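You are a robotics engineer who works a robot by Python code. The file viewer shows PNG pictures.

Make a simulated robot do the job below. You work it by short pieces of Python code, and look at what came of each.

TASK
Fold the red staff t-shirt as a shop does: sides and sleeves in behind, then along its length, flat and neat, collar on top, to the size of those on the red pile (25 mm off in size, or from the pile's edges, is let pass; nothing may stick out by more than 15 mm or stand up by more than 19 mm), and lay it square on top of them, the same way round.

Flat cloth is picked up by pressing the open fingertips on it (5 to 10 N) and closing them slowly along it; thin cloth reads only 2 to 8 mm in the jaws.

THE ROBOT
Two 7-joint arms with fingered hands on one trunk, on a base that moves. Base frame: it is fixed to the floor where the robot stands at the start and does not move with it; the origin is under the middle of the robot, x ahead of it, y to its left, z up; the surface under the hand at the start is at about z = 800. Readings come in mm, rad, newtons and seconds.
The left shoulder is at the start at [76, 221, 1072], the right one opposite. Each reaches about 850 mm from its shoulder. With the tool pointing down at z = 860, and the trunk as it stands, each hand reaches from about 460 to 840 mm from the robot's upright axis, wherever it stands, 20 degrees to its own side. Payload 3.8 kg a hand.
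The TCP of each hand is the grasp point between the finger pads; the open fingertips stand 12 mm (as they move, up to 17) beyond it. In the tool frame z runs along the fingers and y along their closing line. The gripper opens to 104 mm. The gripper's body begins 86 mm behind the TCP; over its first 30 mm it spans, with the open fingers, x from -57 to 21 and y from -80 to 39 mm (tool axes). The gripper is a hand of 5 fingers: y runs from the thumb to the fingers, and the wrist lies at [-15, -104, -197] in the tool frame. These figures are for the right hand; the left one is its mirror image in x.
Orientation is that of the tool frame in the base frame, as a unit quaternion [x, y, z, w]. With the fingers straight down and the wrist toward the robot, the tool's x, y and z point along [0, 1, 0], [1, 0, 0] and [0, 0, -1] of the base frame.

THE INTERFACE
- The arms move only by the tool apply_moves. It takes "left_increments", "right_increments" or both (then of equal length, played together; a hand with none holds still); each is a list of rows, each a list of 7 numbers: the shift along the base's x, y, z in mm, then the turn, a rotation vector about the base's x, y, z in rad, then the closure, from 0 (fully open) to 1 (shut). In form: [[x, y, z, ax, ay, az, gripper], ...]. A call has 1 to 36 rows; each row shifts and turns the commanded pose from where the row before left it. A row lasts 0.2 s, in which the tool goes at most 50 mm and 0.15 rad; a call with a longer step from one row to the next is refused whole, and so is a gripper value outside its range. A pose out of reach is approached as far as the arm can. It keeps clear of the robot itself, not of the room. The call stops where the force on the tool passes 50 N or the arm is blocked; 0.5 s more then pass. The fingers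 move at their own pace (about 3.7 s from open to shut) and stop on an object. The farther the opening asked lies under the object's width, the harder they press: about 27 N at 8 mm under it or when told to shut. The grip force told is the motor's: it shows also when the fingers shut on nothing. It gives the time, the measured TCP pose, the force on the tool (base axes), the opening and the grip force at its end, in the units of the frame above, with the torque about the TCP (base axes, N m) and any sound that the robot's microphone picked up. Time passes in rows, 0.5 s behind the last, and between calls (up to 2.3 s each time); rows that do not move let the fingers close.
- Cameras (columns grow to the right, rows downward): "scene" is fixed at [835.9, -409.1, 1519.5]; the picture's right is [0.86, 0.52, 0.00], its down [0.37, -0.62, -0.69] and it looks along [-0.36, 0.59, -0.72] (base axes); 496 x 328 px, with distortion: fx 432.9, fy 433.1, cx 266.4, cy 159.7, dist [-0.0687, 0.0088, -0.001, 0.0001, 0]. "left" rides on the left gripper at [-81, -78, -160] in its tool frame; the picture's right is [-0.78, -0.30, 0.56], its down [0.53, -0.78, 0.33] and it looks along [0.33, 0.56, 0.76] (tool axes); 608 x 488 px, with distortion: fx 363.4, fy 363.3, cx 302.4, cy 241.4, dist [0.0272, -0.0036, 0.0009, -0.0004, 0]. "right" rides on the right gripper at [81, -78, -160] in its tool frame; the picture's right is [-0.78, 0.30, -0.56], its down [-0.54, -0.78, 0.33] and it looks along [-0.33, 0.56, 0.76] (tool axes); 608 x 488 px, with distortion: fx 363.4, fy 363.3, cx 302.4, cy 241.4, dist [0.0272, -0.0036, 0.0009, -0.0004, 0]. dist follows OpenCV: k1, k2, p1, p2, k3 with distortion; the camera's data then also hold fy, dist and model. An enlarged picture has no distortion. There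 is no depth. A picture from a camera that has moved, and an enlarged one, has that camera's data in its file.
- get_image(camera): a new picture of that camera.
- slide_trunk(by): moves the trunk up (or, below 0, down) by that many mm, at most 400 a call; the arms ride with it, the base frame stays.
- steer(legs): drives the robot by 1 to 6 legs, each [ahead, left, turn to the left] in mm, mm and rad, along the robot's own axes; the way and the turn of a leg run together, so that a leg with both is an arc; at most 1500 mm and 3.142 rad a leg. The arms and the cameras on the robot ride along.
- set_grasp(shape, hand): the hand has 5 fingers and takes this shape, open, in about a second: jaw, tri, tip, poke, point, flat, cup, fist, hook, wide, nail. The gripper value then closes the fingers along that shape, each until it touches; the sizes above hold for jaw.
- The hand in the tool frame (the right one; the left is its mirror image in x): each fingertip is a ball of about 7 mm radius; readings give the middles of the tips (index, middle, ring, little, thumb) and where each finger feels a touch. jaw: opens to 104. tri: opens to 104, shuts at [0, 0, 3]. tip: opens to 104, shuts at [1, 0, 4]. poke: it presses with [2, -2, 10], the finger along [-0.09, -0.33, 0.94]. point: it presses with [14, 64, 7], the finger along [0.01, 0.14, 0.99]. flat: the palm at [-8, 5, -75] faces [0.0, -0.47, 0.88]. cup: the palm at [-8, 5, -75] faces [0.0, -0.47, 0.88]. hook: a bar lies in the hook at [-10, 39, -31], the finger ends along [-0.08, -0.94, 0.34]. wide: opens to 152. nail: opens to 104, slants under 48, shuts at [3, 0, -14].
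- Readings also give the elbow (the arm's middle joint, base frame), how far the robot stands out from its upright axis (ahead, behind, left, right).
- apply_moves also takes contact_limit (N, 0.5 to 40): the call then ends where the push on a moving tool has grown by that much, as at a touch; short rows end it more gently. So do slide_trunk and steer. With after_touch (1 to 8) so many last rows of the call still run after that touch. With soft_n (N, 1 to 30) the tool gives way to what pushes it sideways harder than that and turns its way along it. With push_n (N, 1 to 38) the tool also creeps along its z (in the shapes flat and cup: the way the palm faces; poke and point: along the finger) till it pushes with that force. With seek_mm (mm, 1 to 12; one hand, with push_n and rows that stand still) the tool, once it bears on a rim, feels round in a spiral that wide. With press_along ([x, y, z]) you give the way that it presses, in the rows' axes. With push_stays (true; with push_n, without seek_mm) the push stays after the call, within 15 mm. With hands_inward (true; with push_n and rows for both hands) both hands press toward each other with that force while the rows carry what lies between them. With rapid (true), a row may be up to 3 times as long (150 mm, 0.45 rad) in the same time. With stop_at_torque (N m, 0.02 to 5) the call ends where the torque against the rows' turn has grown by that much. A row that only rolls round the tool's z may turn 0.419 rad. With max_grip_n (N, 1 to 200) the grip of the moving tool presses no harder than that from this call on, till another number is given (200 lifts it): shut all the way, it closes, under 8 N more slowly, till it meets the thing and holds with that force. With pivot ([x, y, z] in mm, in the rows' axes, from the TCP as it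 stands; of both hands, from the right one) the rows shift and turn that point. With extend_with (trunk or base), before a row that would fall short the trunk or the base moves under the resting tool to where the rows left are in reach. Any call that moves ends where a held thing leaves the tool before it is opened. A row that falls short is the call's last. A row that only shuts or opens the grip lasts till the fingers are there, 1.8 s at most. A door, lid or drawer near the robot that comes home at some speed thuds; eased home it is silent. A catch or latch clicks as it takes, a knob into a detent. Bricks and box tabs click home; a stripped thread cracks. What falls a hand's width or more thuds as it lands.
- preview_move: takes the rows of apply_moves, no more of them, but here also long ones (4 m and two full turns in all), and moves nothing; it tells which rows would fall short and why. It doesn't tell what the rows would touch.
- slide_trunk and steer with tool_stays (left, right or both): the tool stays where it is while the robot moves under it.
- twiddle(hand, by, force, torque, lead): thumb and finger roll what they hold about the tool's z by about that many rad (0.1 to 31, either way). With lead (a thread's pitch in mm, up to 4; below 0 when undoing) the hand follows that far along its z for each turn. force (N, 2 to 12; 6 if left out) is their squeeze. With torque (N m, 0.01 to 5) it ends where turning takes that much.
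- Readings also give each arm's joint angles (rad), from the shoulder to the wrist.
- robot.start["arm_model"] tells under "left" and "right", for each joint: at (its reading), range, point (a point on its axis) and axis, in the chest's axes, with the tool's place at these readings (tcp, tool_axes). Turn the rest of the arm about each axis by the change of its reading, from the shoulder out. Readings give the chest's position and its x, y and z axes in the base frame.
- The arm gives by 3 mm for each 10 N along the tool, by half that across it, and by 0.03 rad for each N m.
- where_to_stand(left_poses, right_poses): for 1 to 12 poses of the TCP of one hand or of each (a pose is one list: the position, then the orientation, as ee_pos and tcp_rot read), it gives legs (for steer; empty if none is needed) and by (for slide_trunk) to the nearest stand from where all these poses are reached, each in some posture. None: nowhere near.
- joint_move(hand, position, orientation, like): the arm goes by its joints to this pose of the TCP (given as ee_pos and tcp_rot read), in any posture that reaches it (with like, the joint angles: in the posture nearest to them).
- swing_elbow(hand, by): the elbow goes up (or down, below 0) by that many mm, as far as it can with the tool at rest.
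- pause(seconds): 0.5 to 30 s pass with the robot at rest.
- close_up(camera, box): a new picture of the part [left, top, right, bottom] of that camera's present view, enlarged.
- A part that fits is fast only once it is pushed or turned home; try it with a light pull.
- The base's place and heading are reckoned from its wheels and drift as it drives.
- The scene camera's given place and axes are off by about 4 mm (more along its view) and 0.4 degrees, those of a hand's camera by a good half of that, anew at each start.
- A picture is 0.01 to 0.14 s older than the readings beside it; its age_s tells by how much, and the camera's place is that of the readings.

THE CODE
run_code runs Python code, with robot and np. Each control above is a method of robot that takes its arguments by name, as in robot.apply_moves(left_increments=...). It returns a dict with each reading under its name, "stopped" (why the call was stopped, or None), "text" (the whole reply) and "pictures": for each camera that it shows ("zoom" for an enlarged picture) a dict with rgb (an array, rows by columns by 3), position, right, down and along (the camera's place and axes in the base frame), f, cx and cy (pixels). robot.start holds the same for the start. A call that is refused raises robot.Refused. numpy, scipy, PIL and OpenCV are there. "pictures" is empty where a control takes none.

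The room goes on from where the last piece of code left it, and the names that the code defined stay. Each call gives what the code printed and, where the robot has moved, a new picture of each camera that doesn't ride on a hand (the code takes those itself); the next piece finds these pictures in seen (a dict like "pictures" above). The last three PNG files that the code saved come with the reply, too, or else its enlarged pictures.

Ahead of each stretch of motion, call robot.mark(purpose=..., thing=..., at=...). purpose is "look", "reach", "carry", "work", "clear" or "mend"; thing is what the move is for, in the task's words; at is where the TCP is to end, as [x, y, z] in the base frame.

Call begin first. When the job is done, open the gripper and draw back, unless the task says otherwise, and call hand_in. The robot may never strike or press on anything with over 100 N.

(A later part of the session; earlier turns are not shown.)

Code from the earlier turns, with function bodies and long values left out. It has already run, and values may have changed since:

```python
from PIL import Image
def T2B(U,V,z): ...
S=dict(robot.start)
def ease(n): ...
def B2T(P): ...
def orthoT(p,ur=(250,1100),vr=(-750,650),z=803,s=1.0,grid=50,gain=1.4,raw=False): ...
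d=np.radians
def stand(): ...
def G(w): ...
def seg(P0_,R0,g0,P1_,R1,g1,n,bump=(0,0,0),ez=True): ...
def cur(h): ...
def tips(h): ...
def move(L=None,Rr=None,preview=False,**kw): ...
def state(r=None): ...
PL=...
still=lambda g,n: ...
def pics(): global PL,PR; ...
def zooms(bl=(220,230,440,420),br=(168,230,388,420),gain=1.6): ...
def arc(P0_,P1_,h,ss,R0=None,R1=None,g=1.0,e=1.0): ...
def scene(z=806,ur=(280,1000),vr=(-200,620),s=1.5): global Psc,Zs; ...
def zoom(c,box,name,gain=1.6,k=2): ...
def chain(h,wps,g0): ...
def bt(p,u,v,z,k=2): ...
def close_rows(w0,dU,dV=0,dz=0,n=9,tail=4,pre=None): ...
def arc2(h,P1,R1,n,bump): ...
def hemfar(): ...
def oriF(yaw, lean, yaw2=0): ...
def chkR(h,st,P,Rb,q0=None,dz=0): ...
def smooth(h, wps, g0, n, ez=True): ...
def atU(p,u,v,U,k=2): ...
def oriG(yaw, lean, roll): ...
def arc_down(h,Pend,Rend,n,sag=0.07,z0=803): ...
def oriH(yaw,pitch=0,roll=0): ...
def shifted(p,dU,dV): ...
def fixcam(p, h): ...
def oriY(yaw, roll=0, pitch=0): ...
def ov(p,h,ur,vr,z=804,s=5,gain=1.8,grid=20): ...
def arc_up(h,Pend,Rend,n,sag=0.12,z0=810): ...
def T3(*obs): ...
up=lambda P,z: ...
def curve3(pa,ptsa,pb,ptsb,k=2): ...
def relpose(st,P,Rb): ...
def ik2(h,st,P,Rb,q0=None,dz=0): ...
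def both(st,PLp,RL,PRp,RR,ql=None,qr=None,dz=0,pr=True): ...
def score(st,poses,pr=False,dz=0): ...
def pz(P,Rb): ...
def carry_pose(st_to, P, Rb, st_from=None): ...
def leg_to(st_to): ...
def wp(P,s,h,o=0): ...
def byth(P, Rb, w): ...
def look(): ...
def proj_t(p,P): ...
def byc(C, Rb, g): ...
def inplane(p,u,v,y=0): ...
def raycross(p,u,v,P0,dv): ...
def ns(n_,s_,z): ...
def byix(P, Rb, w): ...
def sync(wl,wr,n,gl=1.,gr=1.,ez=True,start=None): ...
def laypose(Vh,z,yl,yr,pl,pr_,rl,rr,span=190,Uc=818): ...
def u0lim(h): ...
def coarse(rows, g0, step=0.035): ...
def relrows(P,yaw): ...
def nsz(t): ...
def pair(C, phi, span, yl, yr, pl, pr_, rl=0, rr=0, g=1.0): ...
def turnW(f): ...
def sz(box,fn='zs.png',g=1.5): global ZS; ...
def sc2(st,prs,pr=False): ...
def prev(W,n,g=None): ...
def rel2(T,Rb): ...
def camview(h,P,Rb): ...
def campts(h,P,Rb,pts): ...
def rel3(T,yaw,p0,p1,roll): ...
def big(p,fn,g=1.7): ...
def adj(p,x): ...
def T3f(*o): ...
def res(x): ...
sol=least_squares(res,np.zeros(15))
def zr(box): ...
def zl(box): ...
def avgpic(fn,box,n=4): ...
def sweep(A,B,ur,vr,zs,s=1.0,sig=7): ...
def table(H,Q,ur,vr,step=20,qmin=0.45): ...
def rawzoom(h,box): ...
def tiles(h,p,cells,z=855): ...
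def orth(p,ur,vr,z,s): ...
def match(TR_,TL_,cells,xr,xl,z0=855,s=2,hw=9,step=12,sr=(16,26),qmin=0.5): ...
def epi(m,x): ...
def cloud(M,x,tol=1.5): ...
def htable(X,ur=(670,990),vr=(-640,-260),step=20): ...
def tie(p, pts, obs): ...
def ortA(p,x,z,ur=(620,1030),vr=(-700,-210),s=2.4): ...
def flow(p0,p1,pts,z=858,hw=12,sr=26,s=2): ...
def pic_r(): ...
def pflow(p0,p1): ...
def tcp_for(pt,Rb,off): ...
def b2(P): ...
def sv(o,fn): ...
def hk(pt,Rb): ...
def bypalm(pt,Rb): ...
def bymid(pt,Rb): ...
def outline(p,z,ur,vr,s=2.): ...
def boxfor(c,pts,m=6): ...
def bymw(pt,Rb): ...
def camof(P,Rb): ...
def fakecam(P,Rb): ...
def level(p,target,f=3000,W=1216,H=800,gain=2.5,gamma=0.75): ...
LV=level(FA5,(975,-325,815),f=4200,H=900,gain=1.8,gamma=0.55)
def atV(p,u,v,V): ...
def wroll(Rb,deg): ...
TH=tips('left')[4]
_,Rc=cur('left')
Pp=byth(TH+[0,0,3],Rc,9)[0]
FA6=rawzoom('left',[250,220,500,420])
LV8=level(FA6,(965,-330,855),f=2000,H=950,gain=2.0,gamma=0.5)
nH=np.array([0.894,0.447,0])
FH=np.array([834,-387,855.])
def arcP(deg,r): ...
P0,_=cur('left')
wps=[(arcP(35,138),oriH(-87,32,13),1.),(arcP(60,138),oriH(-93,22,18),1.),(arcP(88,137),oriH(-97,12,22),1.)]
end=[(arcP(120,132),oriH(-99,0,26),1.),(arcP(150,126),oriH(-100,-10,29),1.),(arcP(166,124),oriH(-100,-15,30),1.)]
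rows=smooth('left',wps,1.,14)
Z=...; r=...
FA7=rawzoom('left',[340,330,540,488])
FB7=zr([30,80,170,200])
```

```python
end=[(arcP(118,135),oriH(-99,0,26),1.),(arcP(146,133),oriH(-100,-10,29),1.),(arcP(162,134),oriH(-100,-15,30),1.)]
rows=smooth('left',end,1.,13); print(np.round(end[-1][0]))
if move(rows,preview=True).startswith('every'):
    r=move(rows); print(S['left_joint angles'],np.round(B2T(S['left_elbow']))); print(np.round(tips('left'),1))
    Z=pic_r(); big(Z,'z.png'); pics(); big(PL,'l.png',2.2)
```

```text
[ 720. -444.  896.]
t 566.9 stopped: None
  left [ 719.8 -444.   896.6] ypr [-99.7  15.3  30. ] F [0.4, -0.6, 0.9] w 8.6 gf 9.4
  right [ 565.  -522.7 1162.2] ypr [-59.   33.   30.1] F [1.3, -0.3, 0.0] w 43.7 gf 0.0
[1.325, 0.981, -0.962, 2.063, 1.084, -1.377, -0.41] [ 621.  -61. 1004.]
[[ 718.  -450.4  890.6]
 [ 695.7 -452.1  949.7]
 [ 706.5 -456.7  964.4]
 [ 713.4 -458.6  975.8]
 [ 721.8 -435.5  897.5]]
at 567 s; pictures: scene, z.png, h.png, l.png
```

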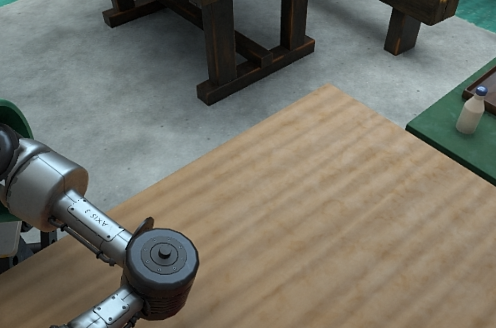

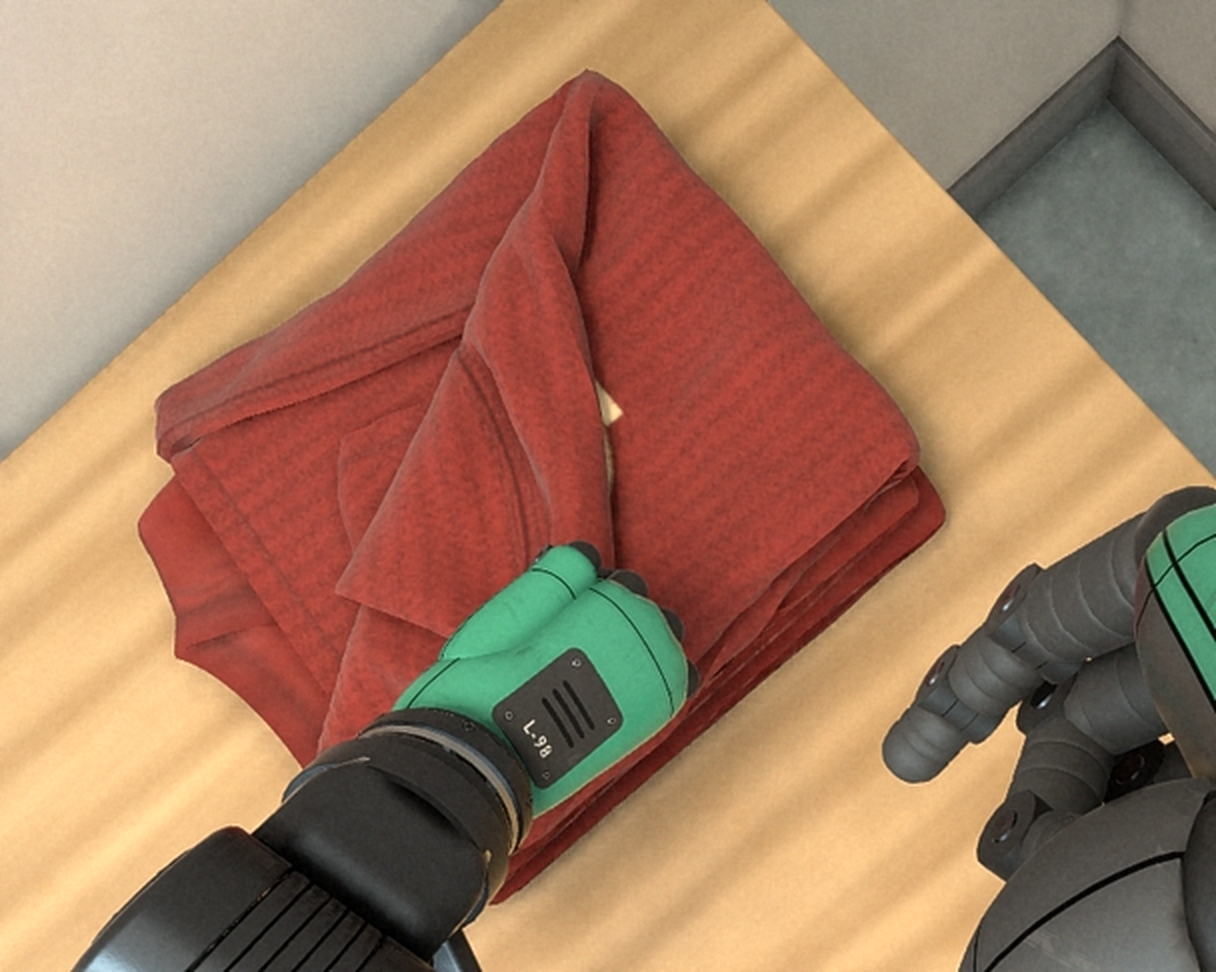

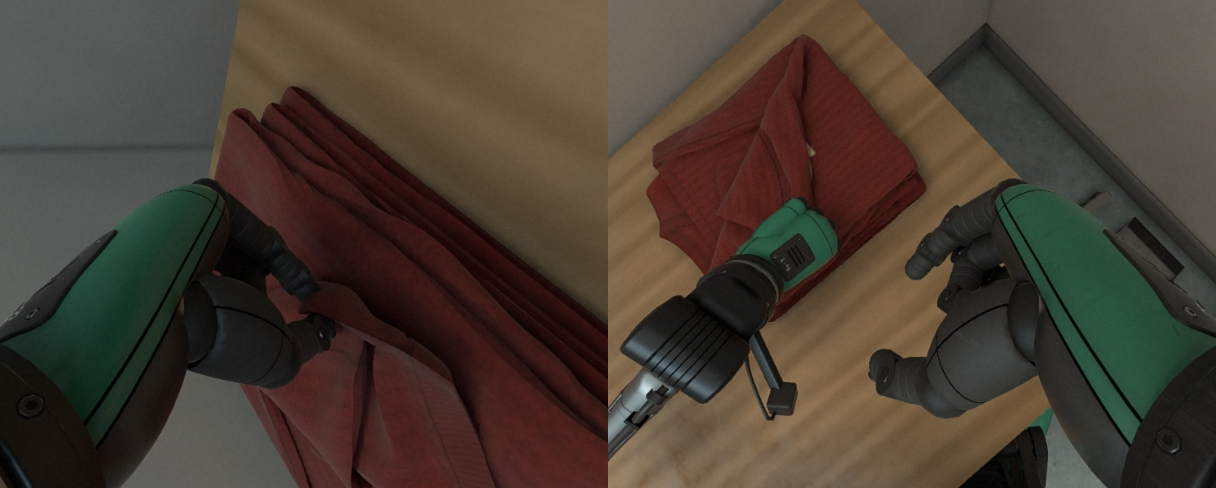

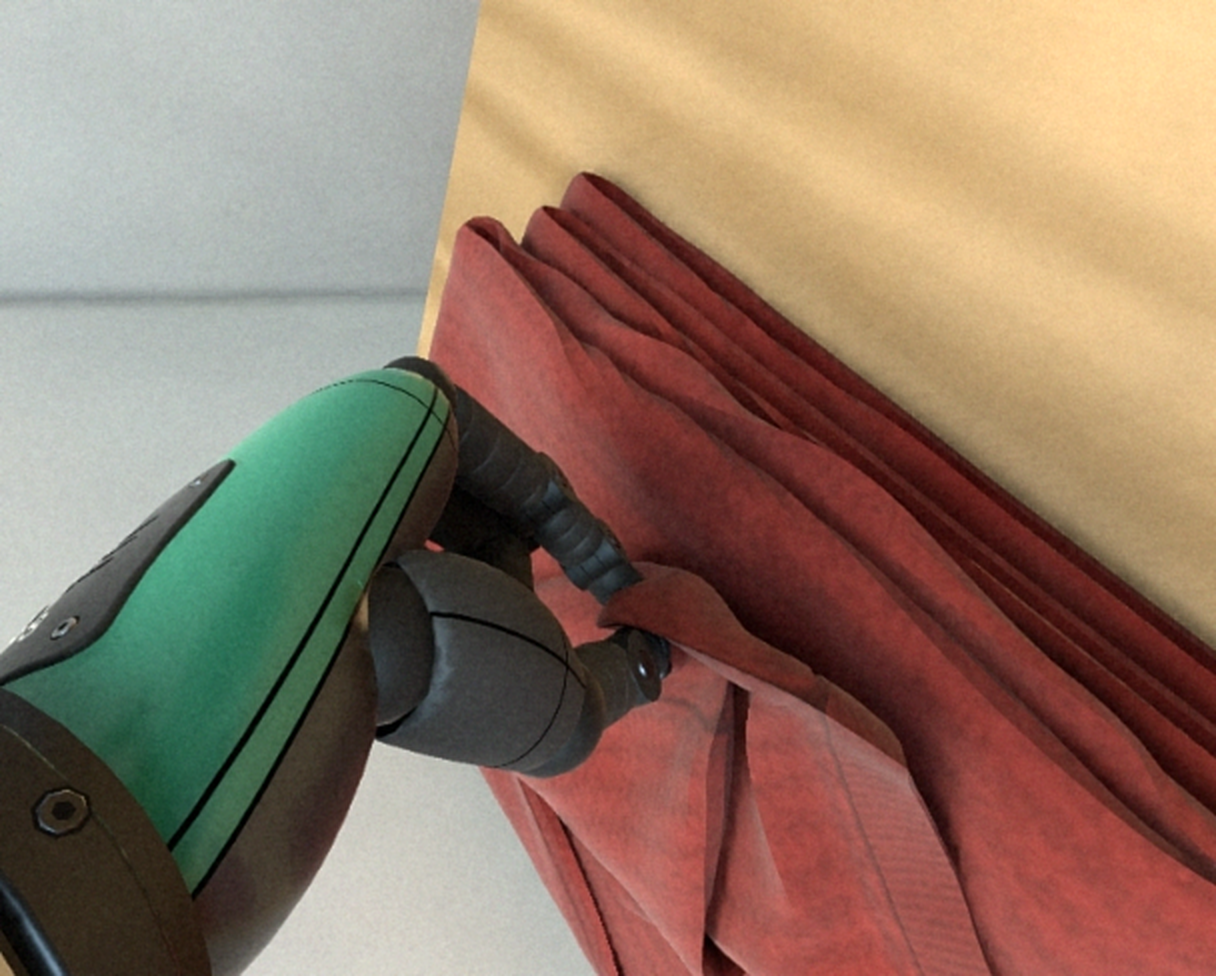

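```python
P0,Rc=cur('left'); zt=B2T(Rc.apply([0,0,1])); print(zt)
robot.mark(purpose='mend',thing='far flap at the hem of the red staff t-shirt (rolled open)',at=b2((800,-290,990)))
rows=[(P0+[-1,0,-5],Rc,G(14)),(P0+[-2,0,-7],Rc,G(24)),(P0+[-3,0,-7],Rc,G(32)),(P0+[-9,0,-4],Rc,G(36)),(P0+[-17,0,4],Rc,G(36)),(P0+[-23,0,18],Rc,G(36))]
rows+=smooth((rows[-1][0],Rc),[(P0+[-12,25,62],oriH(-95,-8,22),G(36)),((790,-330,995),oriH(-75,8,8),G(36)),((850,-290,985),oriH(-62,18,0),G(36))],G(36),13,ez=True)
print(move(rows,preview=True))
r=move(rows); print(S['left_joint angles'],np.round(B2T(S['left_elbow'])))
ZRm=pic_r(); big(ZRm,'z.png'); pics(); big(PL,'l.png',2.0); PLq=PL
sv(ortA(ZRm,sol.x[:6],841),'o2.png')
```

```text
[ 0.53196174  0.14107097 -0.83493454]
every row is in reach
t 571.5 stopped: None
  left [ 850.1 -290.   985.1] ypr [-62.  -18.1  -0.1] F [-0.1, 0.2, 0.7] w 34.9 gf 0.0
  right [ 565.  -522.4 1162.2] ypr [-59.   33.   30.1] F [0.7, -0.1, -0.2] w 43.7 gf 0.1
[1.025, 1.557, -0.599, 1.751, 1.909, -0.846, -0.375] [ 542.   69. 1076.]
at 571 s; pictures: scene, h.png, l.png, o2.png
```

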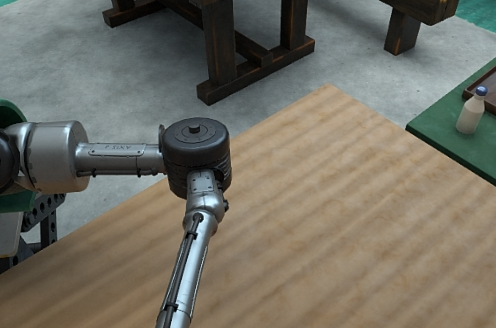

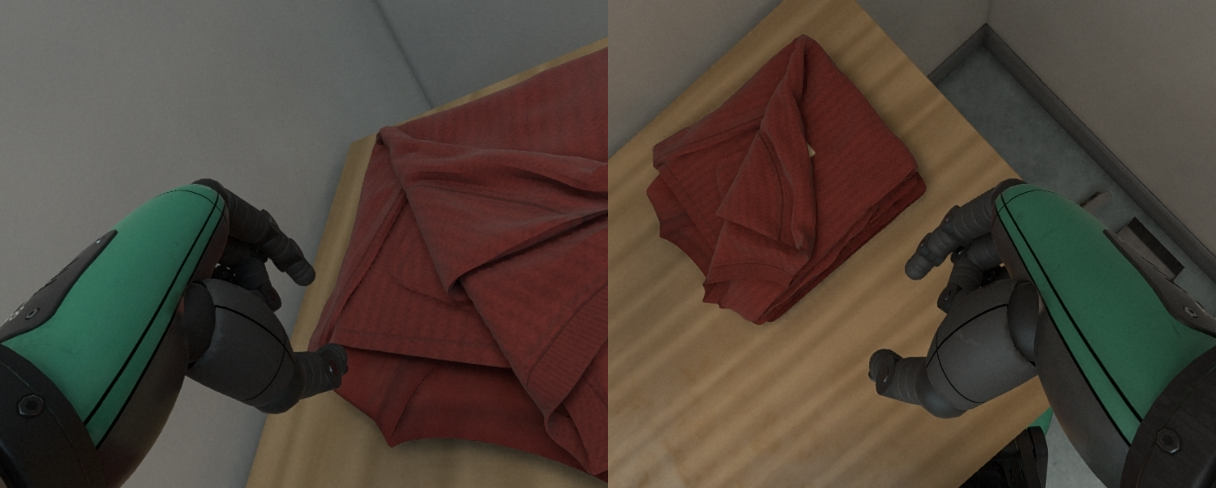

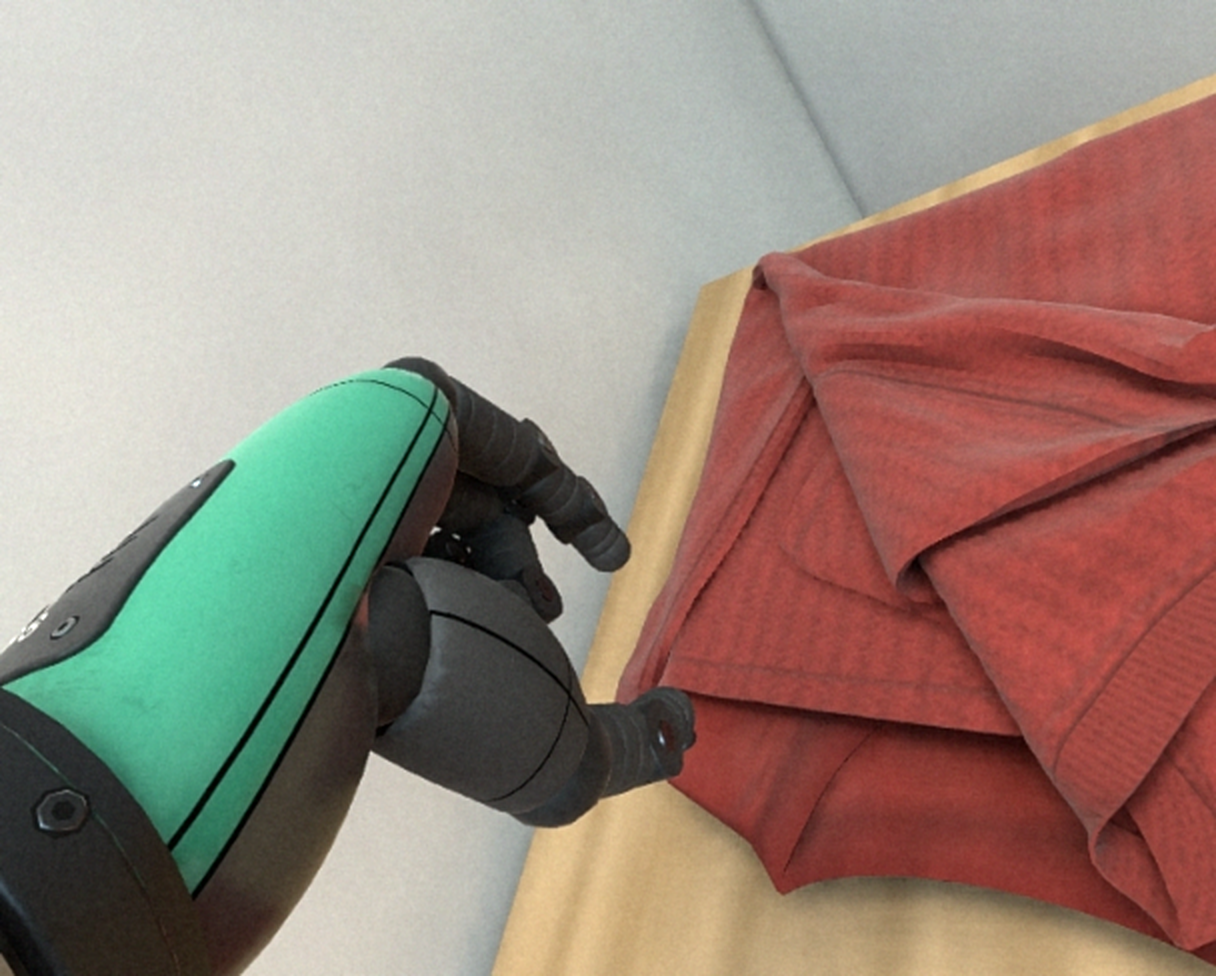

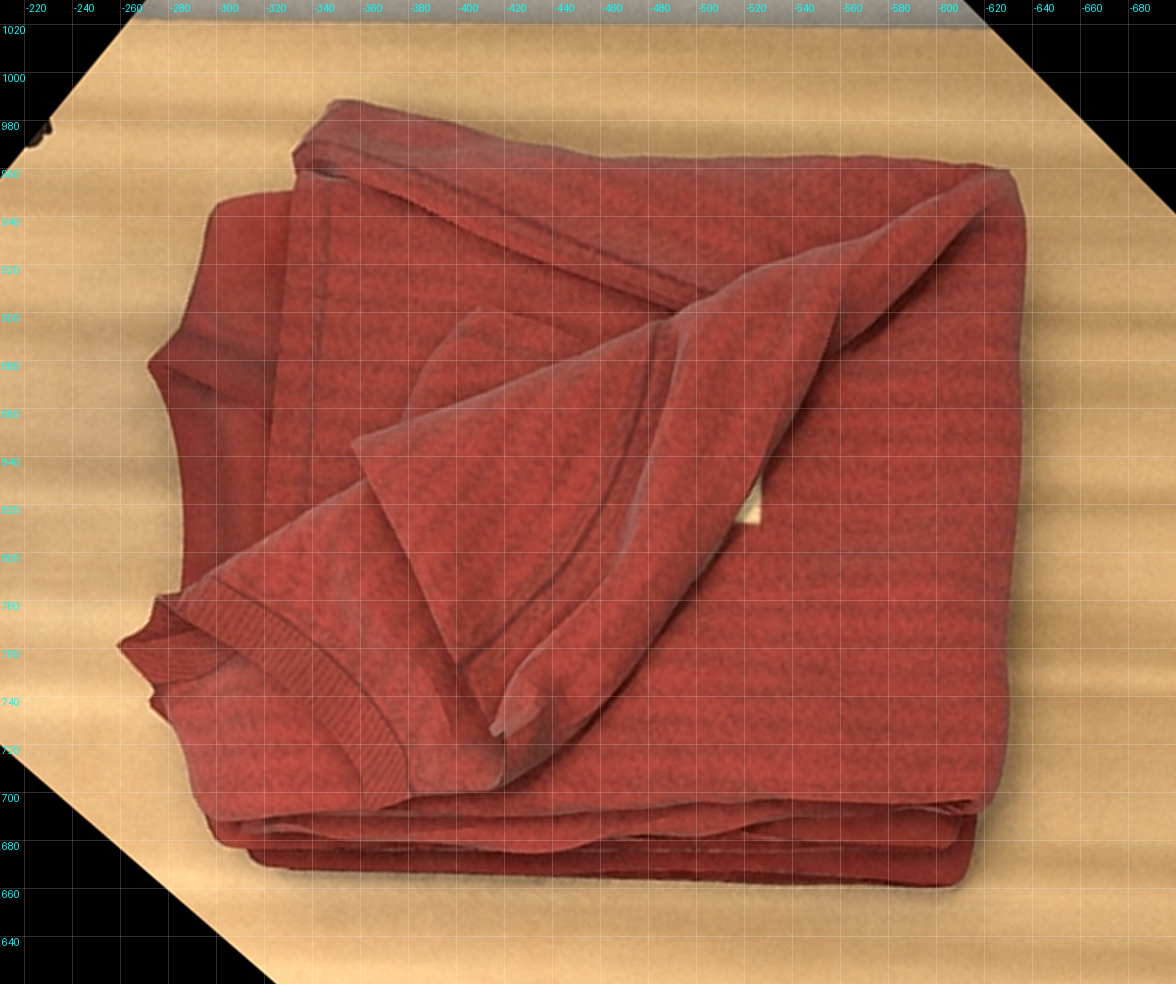

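```python
FB8=zr([35,125,95,185]); big(FB8,'zr.png',2.0)
rows=smooth('left',[((935,-268,925),oriH(-66,30,0),G(36)),((974,-272,878),oriH(-72,38,0),G(36))],G(36),11)
r=move(rows); T_=tips('left'); print(np.round(T_,1),np.round(B2T(S['left_elbow'])))
pics(); big(PL,'l.png',2.0); c_=fixcam(PL,'left'); print(np.round(B2T(c_['position'])))
FA8=rawzoom('left',boxfor(c_,[(940,-320,800),(1010,-340,795),(940,-380,850),(1010,-380,840)])); LV9=level(FA8,(975,-340,820),f=3600,H=950,gain=2.0,gamma=0.6); Image.fromarray(LV9['rgb']).save('zl.png')
```

```text
t 574.1 stopped: None
  left [ 974.1 -271.6  878.2] ypr [-71.7 -38.1  -0.1] F [-0.4, 0.5, 0.4] w 34.9 gf 0.0
  right [ 565.  -522.5 1162.2] ypr [-59.   33.   30.1] F [1.0, -0.1, 0.0] w 43.7 gf 0.1
[[ 981.5 -293.   890.1]
 [ 972.9 -238.6  913.4]
 [ 985.4 -227.1  916.9]
 [ 993.7 -218.8  921.6]
 [ 968.  -254.2  860.8]] [599. -25. 985.]
[ 848. -146.  956.]
at 574 s; pictures: scene, h.png, l.png, zl.png
```

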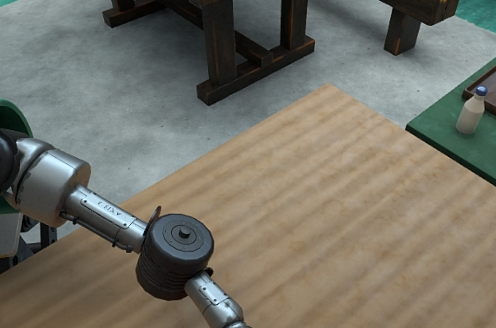

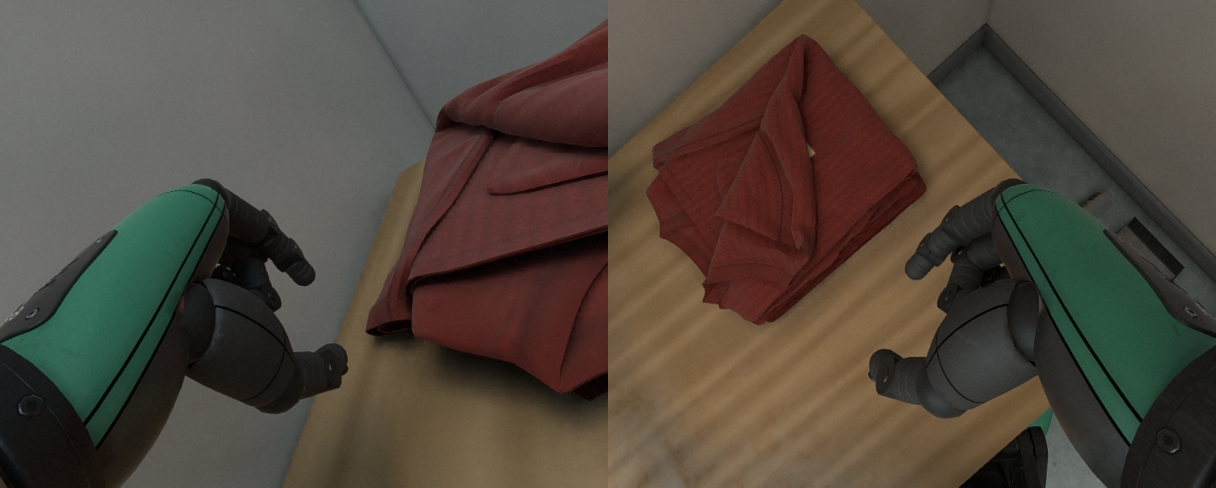

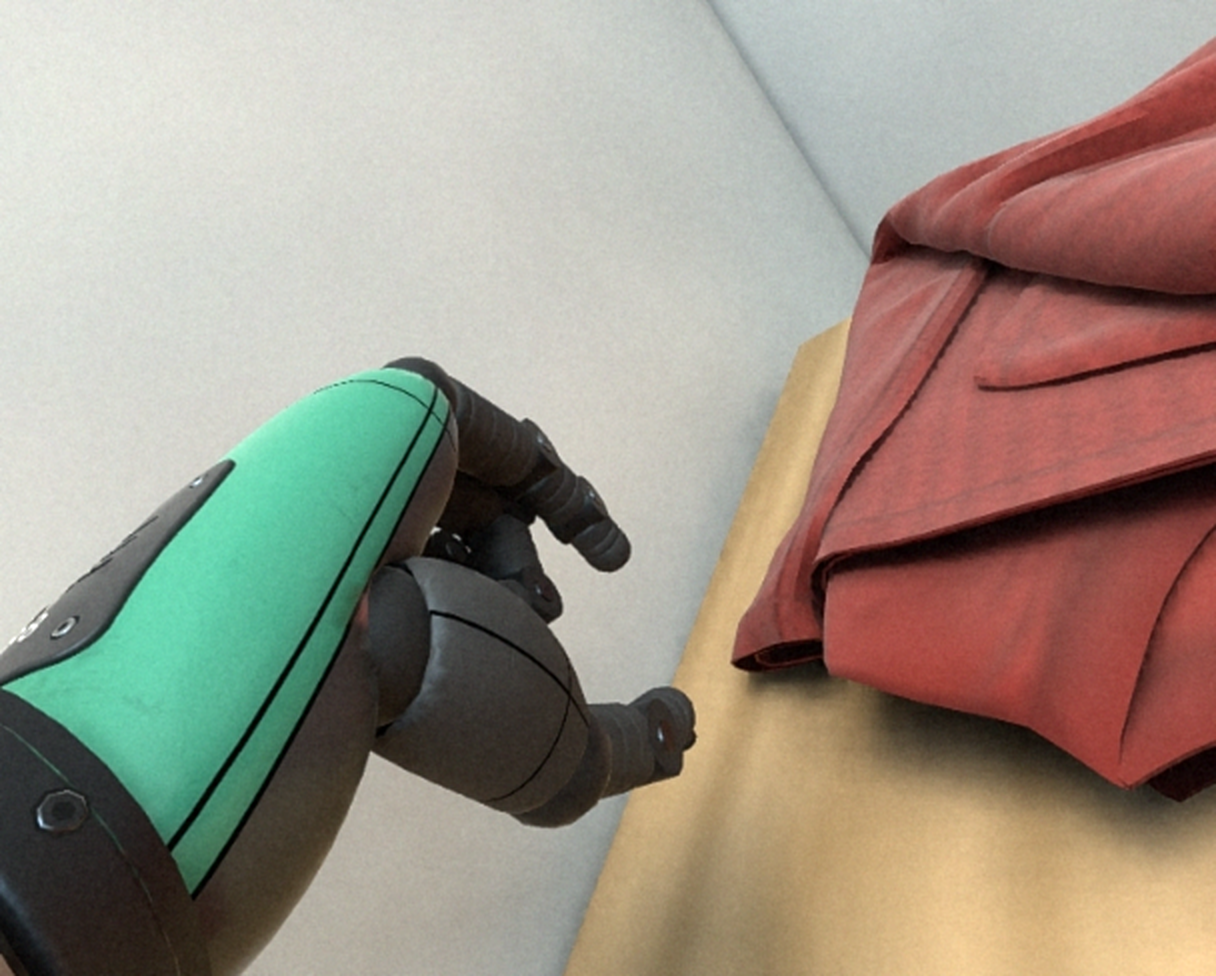

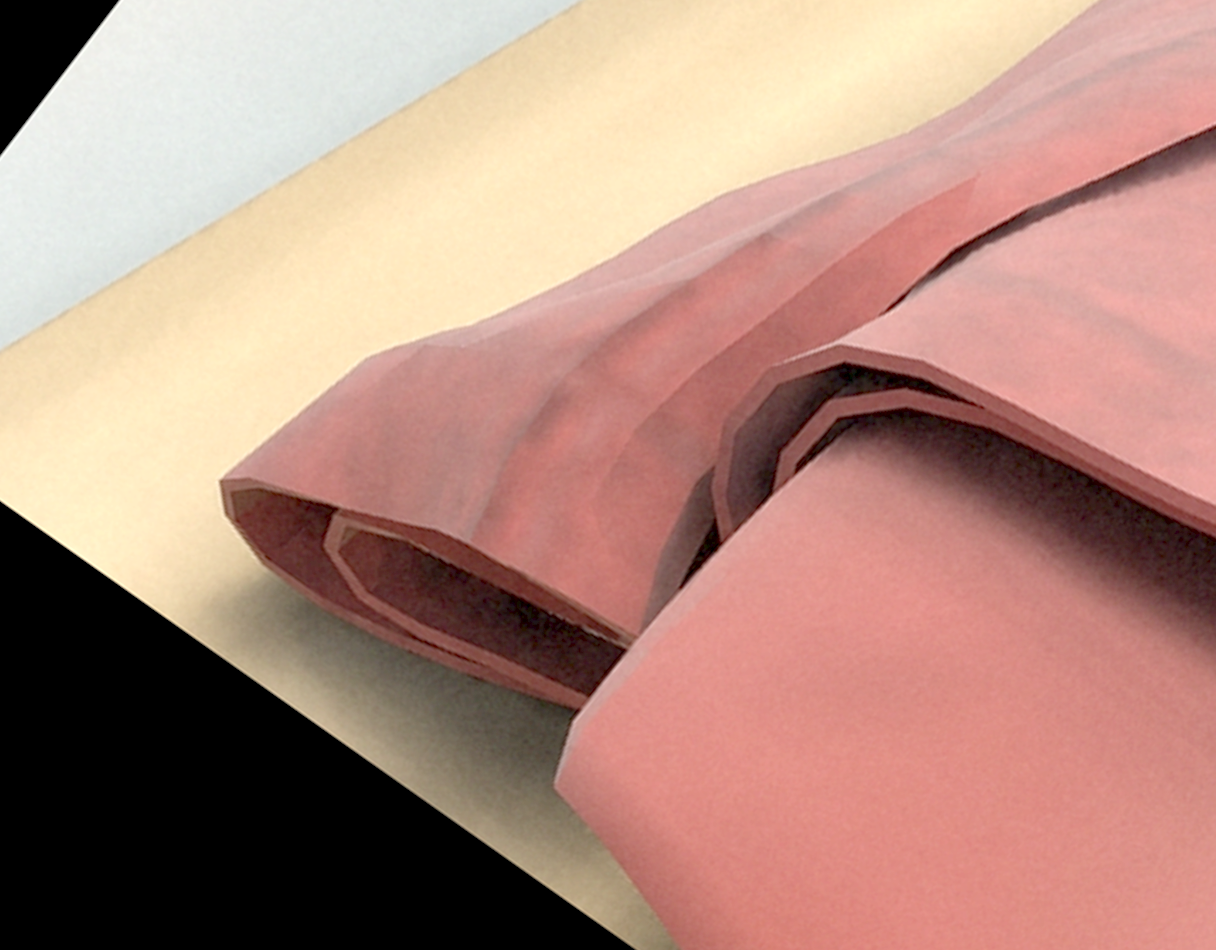

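```python
big(FB8,'zr.png',2.0)
```

```text
at 574 s; pictures: zr.png
```

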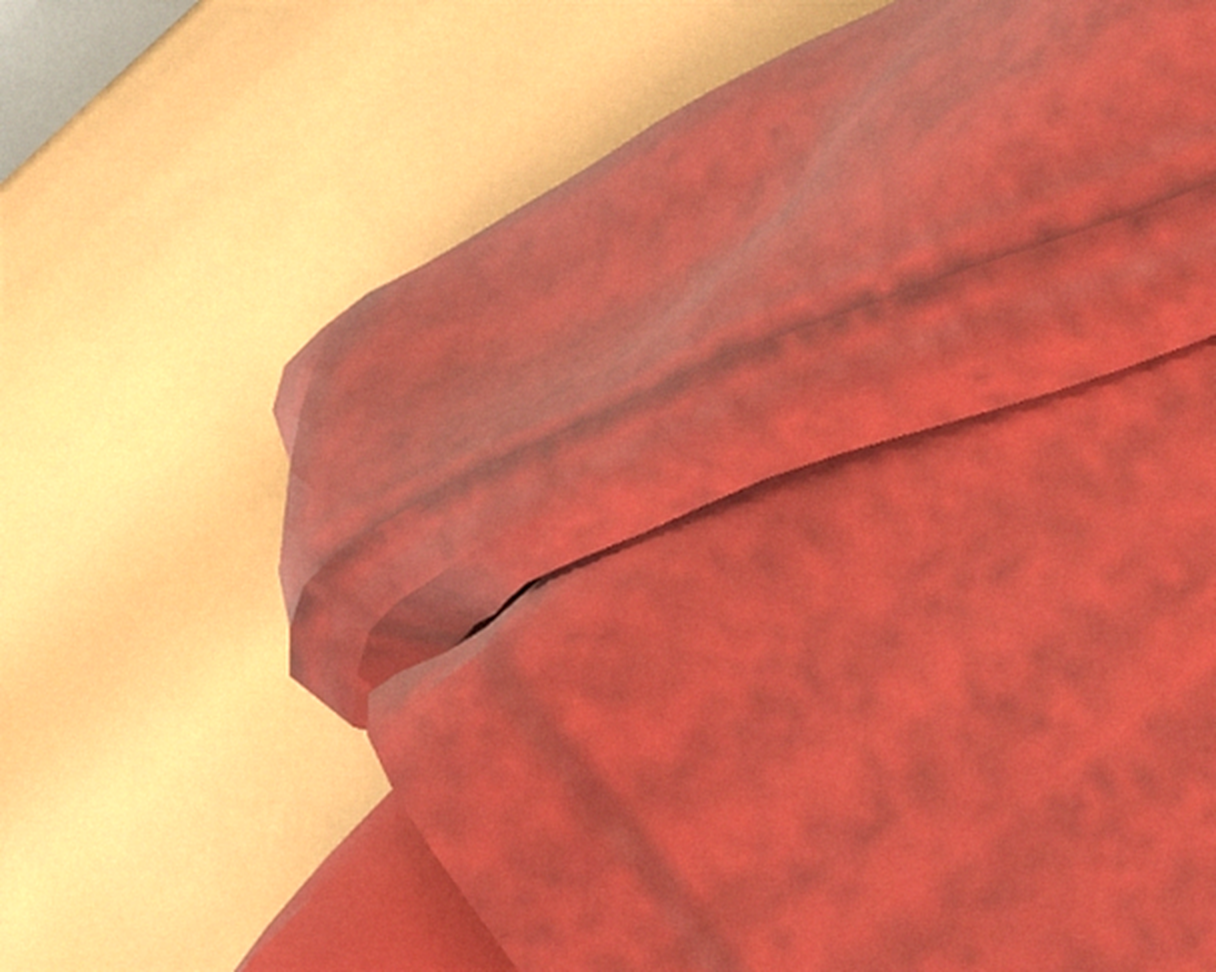

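```python
def shifted(p,dv): q=dict(p); q['position']=np.array(p['position'])+T2B(*dv); return q
Rt=shifted(FB8,(-5,3,-3)); Lt=shifted(LV9,(0.5,2,-3.3))
for nm,a,b in [('loop tip',(222,482),(274,408)),('seam end',(468,540),(292,635)),('kink',(440,530),(291,673)),('body bend',(775,367),(370,700)),('stitch at edge',(900,297),(500,625))]:
    print(nm,T3((Lt,*a),(Rt,b[0]/2,b[1]/2)), T3((LV9,*a),(FB8,b[0]/2,b[1]/2)))
# edge line (468,540)-(640,640) against right-camera points
for b in [(291,673),(330,705),(365,728)]:
    best=min(((T3f((Lt,468+t*172,540+t*100),(Rt,b[0]/2,b[1]/2))) for t in np.linspace(-.3,1.6,39)),key=lambda x:np.ravel(x[1]).max()); print(b,np.round(best[0],1),np.round(best[1],1))
for z in (798,800): print('bottom run',[bt(Lt,u,v,z,1).tolist() for u,v in [(330,610),(450,672),(580,706)]])
print('pile corner',T3((Lt,555,780),(shifted(LV,(0.5,2,-3.3)),583,405)))
```

```text
loop tip (array([1005.9, -330.8,  808.7]), array([1.3, 1.3])) (array([1008.5, -334.6,  811.7]), array([0.6, 0.6]))
seam end (array([ 977.6, -322.6,  818.4]), array([0.3, 0.3])) (array([ 980.1, -326.3,  821.5]), array([2.3, 2.3]))
kink (array([ 976.5, -319.8,  819.4]), array([1.6, 1.6])) (array([ 979. , -323.6,  822.5]), array([0.4, 0.4]))
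body bend (array([ 956.6, -330.8,  834.3]), array([0.6, 0.6])) (array([ 958.8, -334.6,  837.6]), array([1.4, 1.4]))
stitch at edge (array([ 954.1, -344.5,  834. ]), array([1.2, 1.2])) (array([ 956.2, -348.3,  837.4]), array([0.9, 0.9]))
(291, 673) [ 974.4 -320.5  819.5] [0. 0.]
(330, 705) [ 970.3 -320.8  818.2] [0. 0.]
(365, 728) [ 967.  -321.5  816.9] [0. 0.]
bottom run [[999.9, -334.7, 798.0], [986.7, -332.6, 798.0], [975.6, -334.2, 798.0]]
bottom run [[997.9, -332.2, 800.0], [984.9, -330.2, 800.0], [973.9, -331.8, 800.0]]
pile corner (array([ 950.2, -293.3,  825. ]), array([0.1, 0.1]))
at 574 s; pictures: none, as the robot has not moved
```

```python
RG=oriH(-77,45,0)
robot.mark(purpose='mend',thing='far flap at the hem of the red staff t-shirt (rolled open)',at=b2(byth((975,-322,808),RG,34)[0]))
rows=smooth('left',[byth((973,-278,828),oriH(-75,42,0),34),byth((974,-296,809),RG,34)],G(35),8)
rows2=[byth(p,RG,34) for p in [(974.5,-301,807),(975,-307,806.5),(975,-313,806.5)]]
print(move(rows+rows2+[byth((975,-323,807),RG,34)],preview=True))
r=move(rows+rows2,contact_limit=2.0); T_=tips('left'); print(np.round(T_,1), r.get('left_touch'),np.round(B2T(S['left_elbow'])))
FA6=rawzoom('left',[270,250,450,394]); LV8=level(FA6,(975,-324,818),f=2900,H=950,gain=2.0,gamma=0.5); Image.fromarray(LV8['rgb']).save('zl.png')
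Z=zr([15,120,95,200]); big(Z,'zr.png',2.0)
```

```text
every row is in reach
t 577.8 stopped: None
  left [ 977.3 -329.1  824.9] ypr [-77.1 -45.    0.1] F [-0.7, 0.5, 0.7] w 34.0 gf 0.1
  right [ 565.  -522.8 1162.1] ypr [-59.   33.   30.1] F [0.6, -0.1, -0.3] w 43.7 gf 0.0
[[ 982.  -348.3  838.5]
 [ 978.2 -292.2  856.1]
 [ 991.6 -281.6  858.8]
 [1000.5 -273.5  862.8]
 [ 973.9 -313.8  805.1]] None [ 628. -131.  983.]
at 578 s; pictures: scene, zl.png, zr.png
```

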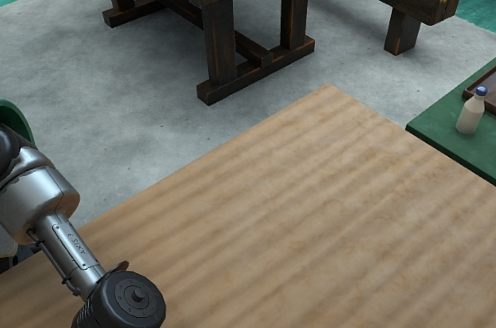

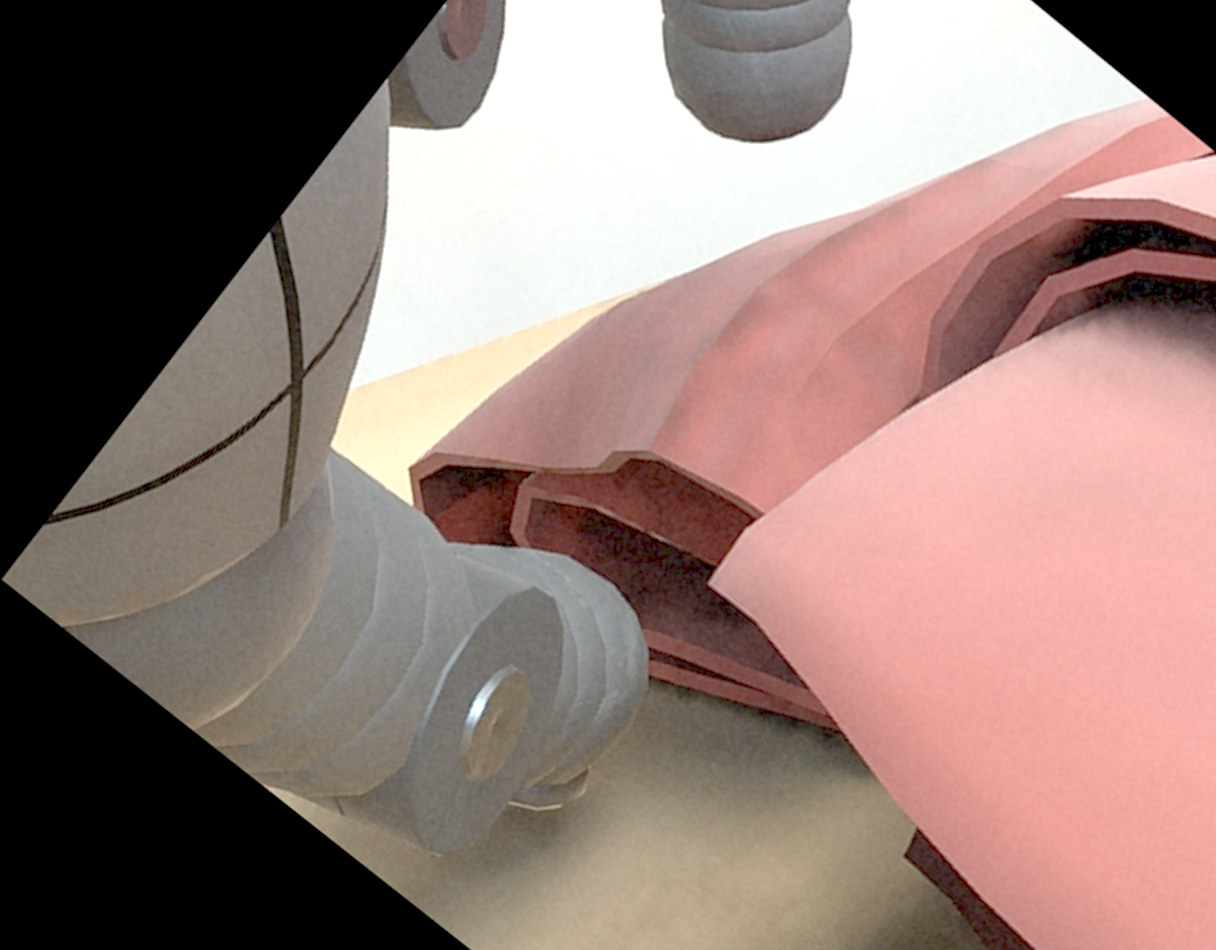

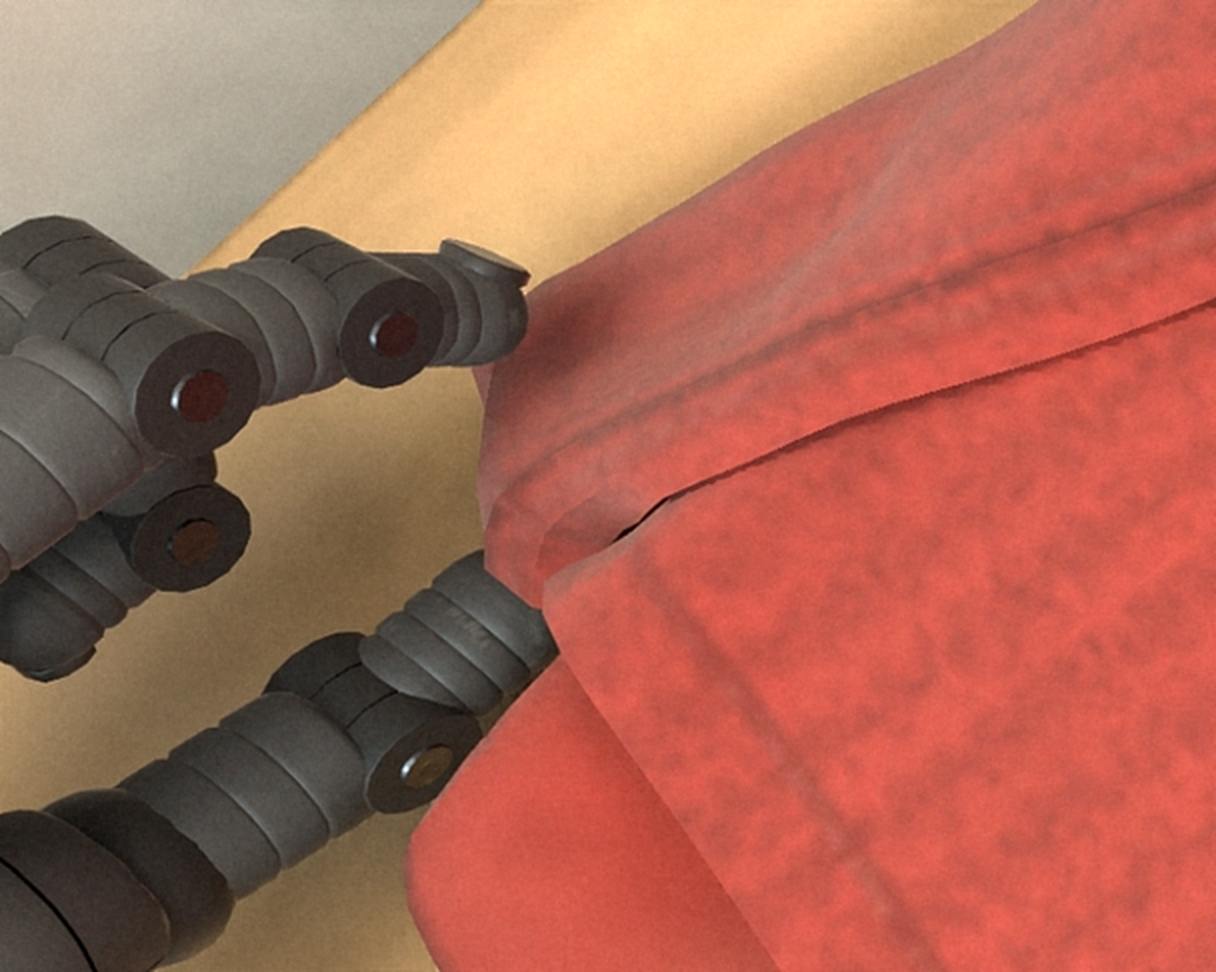

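```python
rows=[byth(p,RG,34) for p in [(975.5,-316.5,806.3),(976,-320,806.3),(976,-322.5,807),(976,-323,809.5),(976,-323,812)]]
r=move(rows,contact_limit=2.0); T_=tips('left'); print(np.round(T_,1), r.get('left_touch'),np.round(B2T(S['left_elbow'])))
FA6=rawzoom('left',[270,250,450,394]); LV8=level(FA6,(975,-330,820),f=2900,H=950,gain=2.0,gamma=0.5); Image.fromarray(LV8['rgb']).save('zl.png')
Z=zr([15,120,95,200]); big(Z,'zr.png',2.0)
```

```text
t 581.1 stopped: None
  left [ 979.6 -338.3  830.9] ypr [-77.2 -45.1  -0.1] F [-0.2, 0.4, 0.5] w 34.0 gf 0.0
  right [ 565.1 -522.4 1162. ] ypr [-59.   33.   30.1] F [0.9, 0.1, -0.3] w 43.7 gf 0.0
[[ 984.3 -357.5  844.6]
 [ 980.7 -301.4  862. ]
 [ 994.1 -290.8  864.6]
 [1003.  -282.7  868.6]
 [ 976.2 -323.   811.1]] None [ 630. -142.  986.]
at 581 s; pictures: scene, zl.png, zr.png
```

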